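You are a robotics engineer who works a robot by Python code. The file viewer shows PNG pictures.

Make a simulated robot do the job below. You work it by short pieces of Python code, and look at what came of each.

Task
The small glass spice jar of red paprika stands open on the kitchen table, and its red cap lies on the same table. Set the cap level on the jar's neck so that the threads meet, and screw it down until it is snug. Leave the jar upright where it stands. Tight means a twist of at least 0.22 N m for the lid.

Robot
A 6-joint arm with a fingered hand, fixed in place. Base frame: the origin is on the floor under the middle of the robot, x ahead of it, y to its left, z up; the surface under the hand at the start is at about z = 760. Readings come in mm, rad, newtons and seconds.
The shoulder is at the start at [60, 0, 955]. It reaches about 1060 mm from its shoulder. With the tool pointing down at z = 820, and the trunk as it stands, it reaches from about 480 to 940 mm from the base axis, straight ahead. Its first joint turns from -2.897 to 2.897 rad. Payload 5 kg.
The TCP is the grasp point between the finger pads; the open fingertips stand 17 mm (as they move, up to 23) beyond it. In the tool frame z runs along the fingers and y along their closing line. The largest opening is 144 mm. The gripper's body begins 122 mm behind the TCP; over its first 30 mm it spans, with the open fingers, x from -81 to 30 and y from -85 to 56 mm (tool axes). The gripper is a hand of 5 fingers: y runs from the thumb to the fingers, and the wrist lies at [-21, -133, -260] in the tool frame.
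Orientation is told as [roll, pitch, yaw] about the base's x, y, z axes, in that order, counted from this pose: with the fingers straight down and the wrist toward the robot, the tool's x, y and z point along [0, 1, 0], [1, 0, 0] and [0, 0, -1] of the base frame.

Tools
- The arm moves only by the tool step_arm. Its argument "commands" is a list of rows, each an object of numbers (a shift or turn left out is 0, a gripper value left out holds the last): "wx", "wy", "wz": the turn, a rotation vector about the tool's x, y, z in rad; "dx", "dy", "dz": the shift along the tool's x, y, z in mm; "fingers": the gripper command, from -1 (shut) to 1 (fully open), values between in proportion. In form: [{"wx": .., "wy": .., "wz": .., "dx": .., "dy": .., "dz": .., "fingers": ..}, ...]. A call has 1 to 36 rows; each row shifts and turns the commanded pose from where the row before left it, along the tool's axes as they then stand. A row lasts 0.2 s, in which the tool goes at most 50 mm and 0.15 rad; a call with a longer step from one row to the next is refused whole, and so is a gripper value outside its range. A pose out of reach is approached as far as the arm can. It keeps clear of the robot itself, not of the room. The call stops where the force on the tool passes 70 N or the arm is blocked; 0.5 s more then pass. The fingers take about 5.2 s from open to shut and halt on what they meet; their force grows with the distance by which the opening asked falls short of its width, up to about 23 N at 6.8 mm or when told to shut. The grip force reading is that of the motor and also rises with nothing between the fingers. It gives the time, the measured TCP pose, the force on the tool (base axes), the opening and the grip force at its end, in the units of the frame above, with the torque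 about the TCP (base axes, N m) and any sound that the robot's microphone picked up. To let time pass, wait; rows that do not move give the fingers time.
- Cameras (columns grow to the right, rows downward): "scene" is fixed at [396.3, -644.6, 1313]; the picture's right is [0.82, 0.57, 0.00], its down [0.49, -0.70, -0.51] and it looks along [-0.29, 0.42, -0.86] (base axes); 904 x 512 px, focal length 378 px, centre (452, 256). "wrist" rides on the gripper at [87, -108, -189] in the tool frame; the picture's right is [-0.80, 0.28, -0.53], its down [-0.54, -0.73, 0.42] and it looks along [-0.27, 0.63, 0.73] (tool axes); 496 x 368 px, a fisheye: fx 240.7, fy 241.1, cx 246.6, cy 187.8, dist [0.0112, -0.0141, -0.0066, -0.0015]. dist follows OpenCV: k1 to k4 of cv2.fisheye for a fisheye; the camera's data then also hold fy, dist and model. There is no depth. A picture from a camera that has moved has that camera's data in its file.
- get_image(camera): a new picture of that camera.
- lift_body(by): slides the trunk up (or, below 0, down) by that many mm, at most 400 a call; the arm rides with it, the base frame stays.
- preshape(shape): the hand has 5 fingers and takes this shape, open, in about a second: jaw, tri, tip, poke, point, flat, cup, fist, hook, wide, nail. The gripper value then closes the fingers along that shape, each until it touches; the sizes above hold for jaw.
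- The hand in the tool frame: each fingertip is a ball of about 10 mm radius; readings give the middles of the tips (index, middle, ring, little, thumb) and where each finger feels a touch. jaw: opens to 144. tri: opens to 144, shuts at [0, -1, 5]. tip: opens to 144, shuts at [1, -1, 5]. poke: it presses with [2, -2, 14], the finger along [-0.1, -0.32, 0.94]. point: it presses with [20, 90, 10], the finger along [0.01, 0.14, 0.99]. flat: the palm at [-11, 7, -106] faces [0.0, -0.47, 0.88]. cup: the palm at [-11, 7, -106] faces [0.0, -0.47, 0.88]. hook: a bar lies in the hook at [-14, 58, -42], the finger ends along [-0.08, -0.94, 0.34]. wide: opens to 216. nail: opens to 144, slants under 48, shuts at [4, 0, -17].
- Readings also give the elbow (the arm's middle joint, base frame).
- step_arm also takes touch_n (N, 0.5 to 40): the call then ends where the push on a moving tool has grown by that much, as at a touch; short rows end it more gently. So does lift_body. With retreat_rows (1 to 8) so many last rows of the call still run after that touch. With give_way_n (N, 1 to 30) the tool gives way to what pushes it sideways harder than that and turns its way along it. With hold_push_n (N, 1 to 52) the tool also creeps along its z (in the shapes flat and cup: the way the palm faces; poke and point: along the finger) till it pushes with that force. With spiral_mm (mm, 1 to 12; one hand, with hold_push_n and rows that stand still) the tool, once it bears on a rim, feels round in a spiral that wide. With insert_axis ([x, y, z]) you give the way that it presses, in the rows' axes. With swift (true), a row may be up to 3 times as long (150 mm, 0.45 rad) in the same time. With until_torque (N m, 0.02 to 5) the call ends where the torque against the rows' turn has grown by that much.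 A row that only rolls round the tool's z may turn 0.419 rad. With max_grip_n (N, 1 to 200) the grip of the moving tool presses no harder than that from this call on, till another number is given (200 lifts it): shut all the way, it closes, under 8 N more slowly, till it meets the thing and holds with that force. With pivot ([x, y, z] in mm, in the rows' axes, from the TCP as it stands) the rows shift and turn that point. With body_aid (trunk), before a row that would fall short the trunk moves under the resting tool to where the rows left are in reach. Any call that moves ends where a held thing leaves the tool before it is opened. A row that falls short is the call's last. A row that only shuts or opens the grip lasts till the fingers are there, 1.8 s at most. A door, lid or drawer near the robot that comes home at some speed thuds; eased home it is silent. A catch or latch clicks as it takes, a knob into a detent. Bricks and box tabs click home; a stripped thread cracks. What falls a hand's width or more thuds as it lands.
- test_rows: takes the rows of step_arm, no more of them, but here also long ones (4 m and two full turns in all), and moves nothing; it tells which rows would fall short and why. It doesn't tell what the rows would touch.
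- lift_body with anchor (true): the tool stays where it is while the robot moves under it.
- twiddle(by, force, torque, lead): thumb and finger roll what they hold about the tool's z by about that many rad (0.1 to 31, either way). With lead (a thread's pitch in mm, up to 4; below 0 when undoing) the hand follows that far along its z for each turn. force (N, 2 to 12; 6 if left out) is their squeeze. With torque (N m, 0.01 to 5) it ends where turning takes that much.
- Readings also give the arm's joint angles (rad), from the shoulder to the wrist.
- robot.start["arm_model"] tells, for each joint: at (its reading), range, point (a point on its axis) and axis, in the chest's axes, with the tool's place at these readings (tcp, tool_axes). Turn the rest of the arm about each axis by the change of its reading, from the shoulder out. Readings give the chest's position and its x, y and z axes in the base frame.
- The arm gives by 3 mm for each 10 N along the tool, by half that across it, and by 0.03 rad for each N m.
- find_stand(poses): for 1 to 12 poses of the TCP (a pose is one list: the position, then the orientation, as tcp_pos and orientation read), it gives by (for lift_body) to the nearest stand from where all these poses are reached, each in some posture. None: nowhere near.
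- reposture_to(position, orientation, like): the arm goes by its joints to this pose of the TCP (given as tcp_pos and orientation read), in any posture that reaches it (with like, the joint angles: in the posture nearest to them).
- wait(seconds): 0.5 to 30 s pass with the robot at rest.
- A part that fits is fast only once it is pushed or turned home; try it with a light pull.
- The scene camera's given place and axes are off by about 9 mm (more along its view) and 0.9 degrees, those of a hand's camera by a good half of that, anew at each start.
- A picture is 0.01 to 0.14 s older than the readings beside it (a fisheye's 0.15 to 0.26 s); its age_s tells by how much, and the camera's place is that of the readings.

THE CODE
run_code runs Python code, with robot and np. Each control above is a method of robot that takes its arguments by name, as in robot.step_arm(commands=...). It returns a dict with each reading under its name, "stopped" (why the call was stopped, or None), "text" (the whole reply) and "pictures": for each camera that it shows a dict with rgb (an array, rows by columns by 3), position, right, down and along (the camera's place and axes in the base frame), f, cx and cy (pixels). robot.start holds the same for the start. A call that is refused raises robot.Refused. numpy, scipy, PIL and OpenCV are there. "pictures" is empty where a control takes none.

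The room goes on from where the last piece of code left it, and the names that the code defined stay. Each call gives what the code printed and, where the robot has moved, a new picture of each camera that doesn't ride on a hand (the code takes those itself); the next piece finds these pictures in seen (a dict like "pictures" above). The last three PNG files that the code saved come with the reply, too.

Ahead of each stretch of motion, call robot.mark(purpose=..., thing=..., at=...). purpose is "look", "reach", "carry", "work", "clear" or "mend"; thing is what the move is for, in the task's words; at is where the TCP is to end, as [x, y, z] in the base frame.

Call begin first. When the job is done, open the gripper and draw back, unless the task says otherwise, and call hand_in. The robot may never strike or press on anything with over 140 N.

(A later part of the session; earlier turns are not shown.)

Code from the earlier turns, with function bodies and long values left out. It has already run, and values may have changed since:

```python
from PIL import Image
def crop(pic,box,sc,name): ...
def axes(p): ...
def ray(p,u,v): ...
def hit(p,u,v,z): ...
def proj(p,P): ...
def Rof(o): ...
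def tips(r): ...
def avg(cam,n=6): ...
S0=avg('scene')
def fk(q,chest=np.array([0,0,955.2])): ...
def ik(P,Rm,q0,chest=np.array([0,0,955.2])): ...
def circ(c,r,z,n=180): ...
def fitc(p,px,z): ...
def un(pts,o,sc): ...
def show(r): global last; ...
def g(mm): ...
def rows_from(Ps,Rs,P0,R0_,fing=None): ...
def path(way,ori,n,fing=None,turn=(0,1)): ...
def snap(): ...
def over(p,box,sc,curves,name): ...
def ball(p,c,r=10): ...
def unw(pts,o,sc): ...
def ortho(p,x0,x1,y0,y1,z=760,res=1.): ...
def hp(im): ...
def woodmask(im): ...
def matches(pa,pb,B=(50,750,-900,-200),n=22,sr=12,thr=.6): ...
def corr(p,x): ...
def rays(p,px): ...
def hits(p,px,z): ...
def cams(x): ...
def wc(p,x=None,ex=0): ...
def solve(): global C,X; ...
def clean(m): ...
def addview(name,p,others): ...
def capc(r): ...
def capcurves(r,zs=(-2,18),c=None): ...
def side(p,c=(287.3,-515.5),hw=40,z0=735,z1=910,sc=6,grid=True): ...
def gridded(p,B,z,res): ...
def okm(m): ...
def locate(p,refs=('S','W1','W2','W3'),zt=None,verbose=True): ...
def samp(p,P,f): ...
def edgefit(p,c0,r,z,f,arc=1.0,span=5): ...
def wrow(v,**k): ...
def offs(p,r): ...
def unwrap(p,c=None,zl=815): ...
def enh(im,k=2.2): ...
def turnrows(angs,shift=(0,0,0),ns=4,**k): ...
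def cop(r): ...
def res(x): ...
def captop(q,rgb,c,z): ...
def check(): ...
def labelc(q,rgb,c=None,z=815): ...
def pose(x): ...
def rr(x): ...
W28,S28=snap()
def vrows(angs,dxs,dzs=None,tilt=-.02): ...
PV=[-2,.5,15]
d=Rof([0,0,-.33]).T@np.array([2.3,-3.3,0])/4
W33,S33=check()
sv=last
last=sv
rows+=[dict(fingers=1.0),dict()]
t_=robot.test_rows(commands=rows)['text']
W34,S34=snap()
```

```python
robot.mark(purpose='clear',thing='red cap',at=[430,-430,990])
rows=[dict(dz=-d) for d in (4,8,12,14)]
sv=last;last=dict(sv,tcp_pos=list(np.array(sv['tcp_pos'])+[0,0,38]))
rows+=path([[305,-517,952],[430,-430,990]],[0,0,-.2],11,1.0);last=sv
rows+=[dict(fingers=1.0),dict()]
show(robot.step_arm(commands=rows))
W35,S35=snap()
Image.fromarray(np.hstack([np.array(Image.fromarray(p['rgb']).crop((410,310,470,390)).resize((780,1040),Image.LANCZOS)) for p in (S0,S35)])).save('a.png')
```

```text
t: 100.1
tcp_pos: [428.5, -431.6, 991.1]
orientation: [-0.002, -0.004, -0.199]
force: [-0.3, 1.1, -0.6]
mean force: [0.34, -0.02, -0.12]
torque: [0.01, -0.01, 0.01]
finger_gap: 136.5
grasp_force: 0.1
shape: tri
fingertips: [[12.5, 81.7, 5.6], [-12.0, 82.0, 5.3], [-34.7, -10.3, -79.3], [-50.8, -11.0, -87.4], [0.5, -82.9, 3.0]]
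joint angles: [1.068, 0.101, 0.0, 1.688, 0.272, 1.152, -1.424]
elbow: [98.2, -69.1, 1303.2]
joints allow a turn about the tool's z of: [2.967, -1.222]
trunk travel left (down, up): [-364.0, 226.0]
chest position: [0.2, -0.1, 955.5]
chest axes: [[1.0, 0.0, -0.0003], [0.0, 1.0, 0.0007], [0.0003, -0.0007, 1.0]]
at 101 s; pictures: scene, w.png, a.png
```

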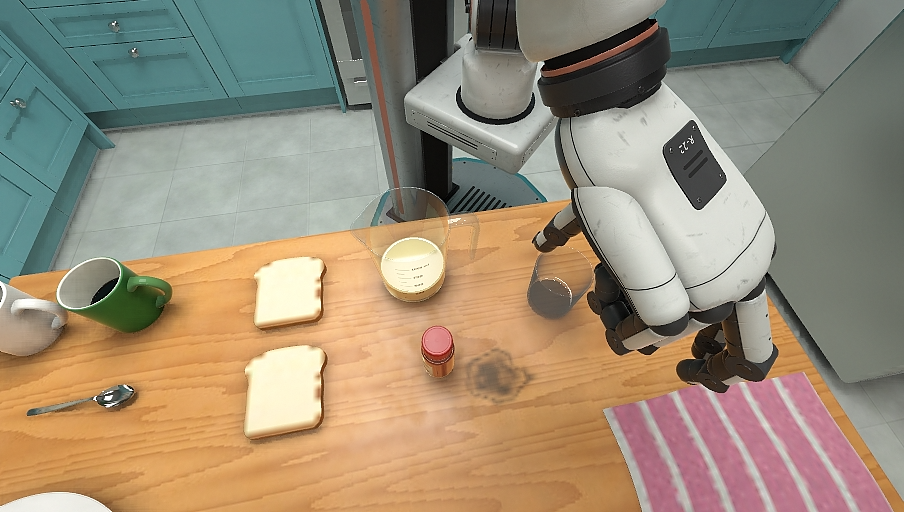

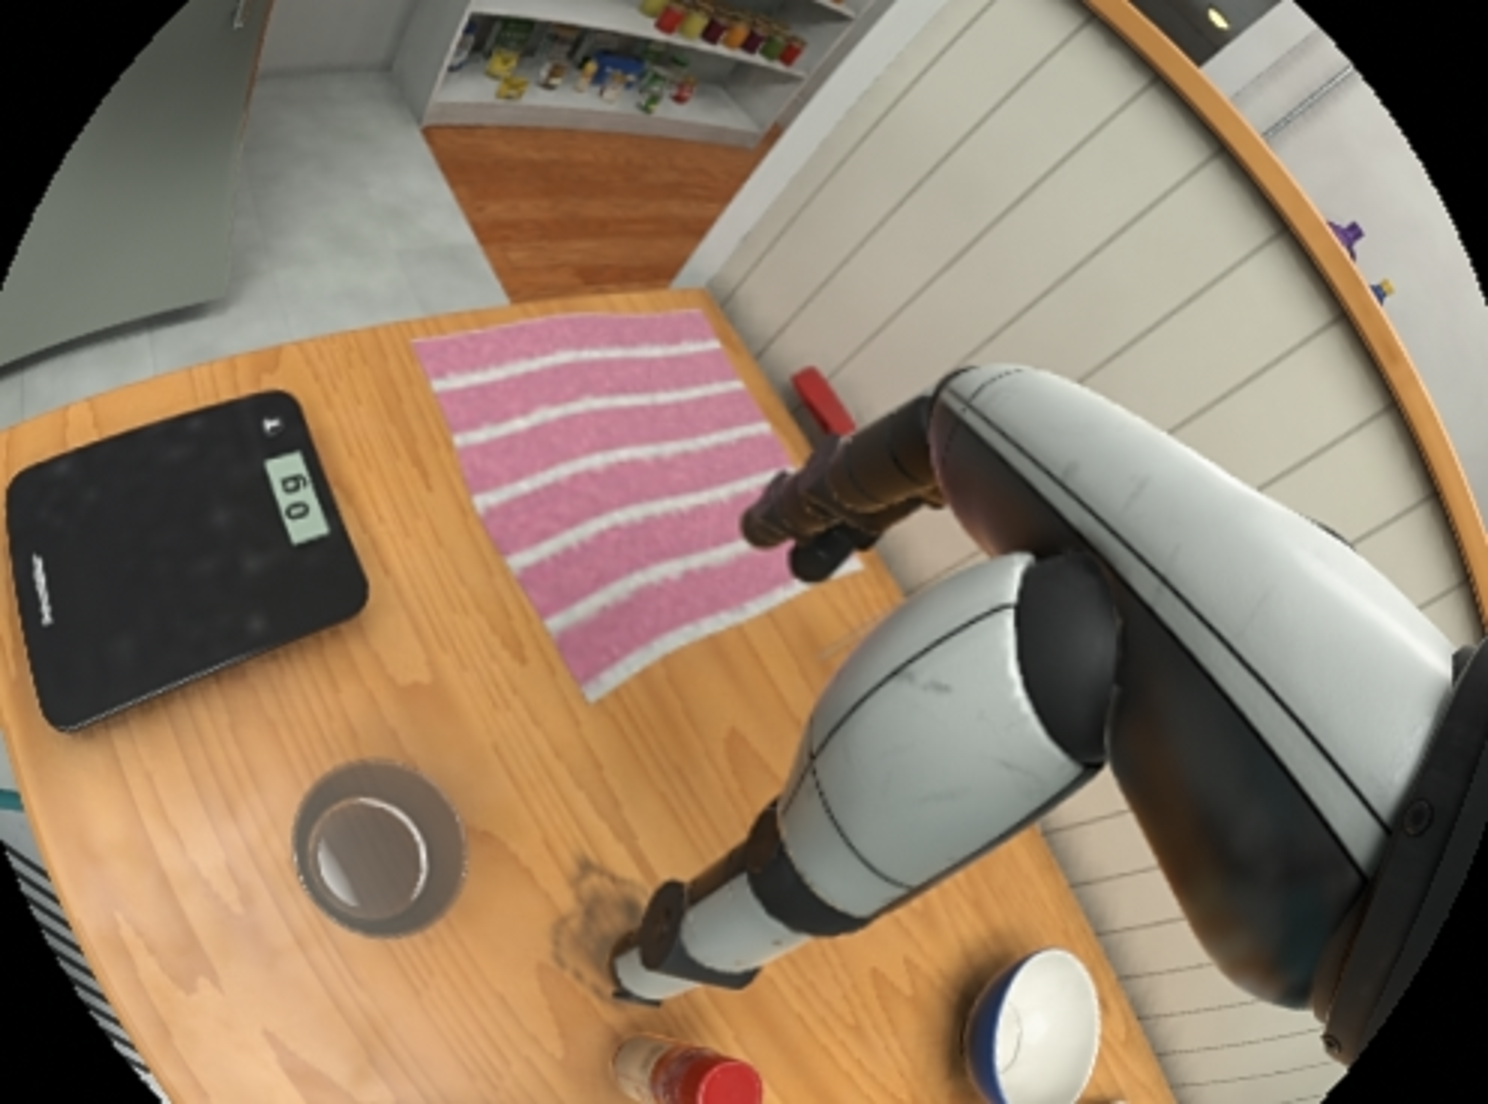

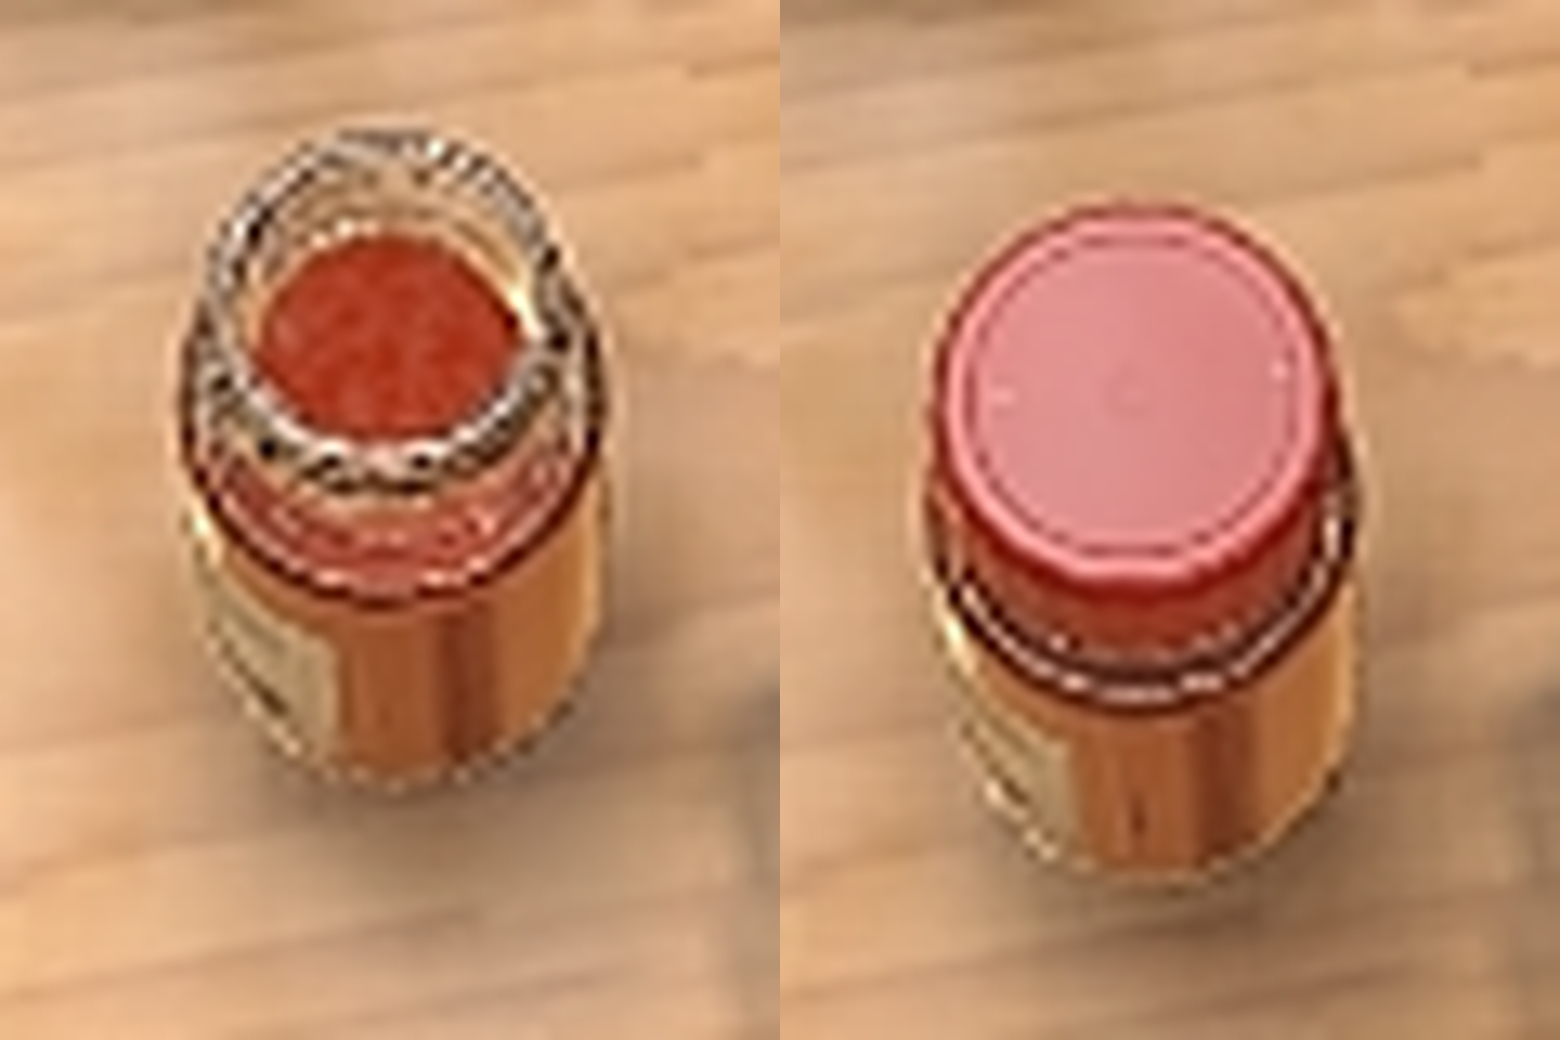

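Request:
hand_in()

```text
Handed in.
```

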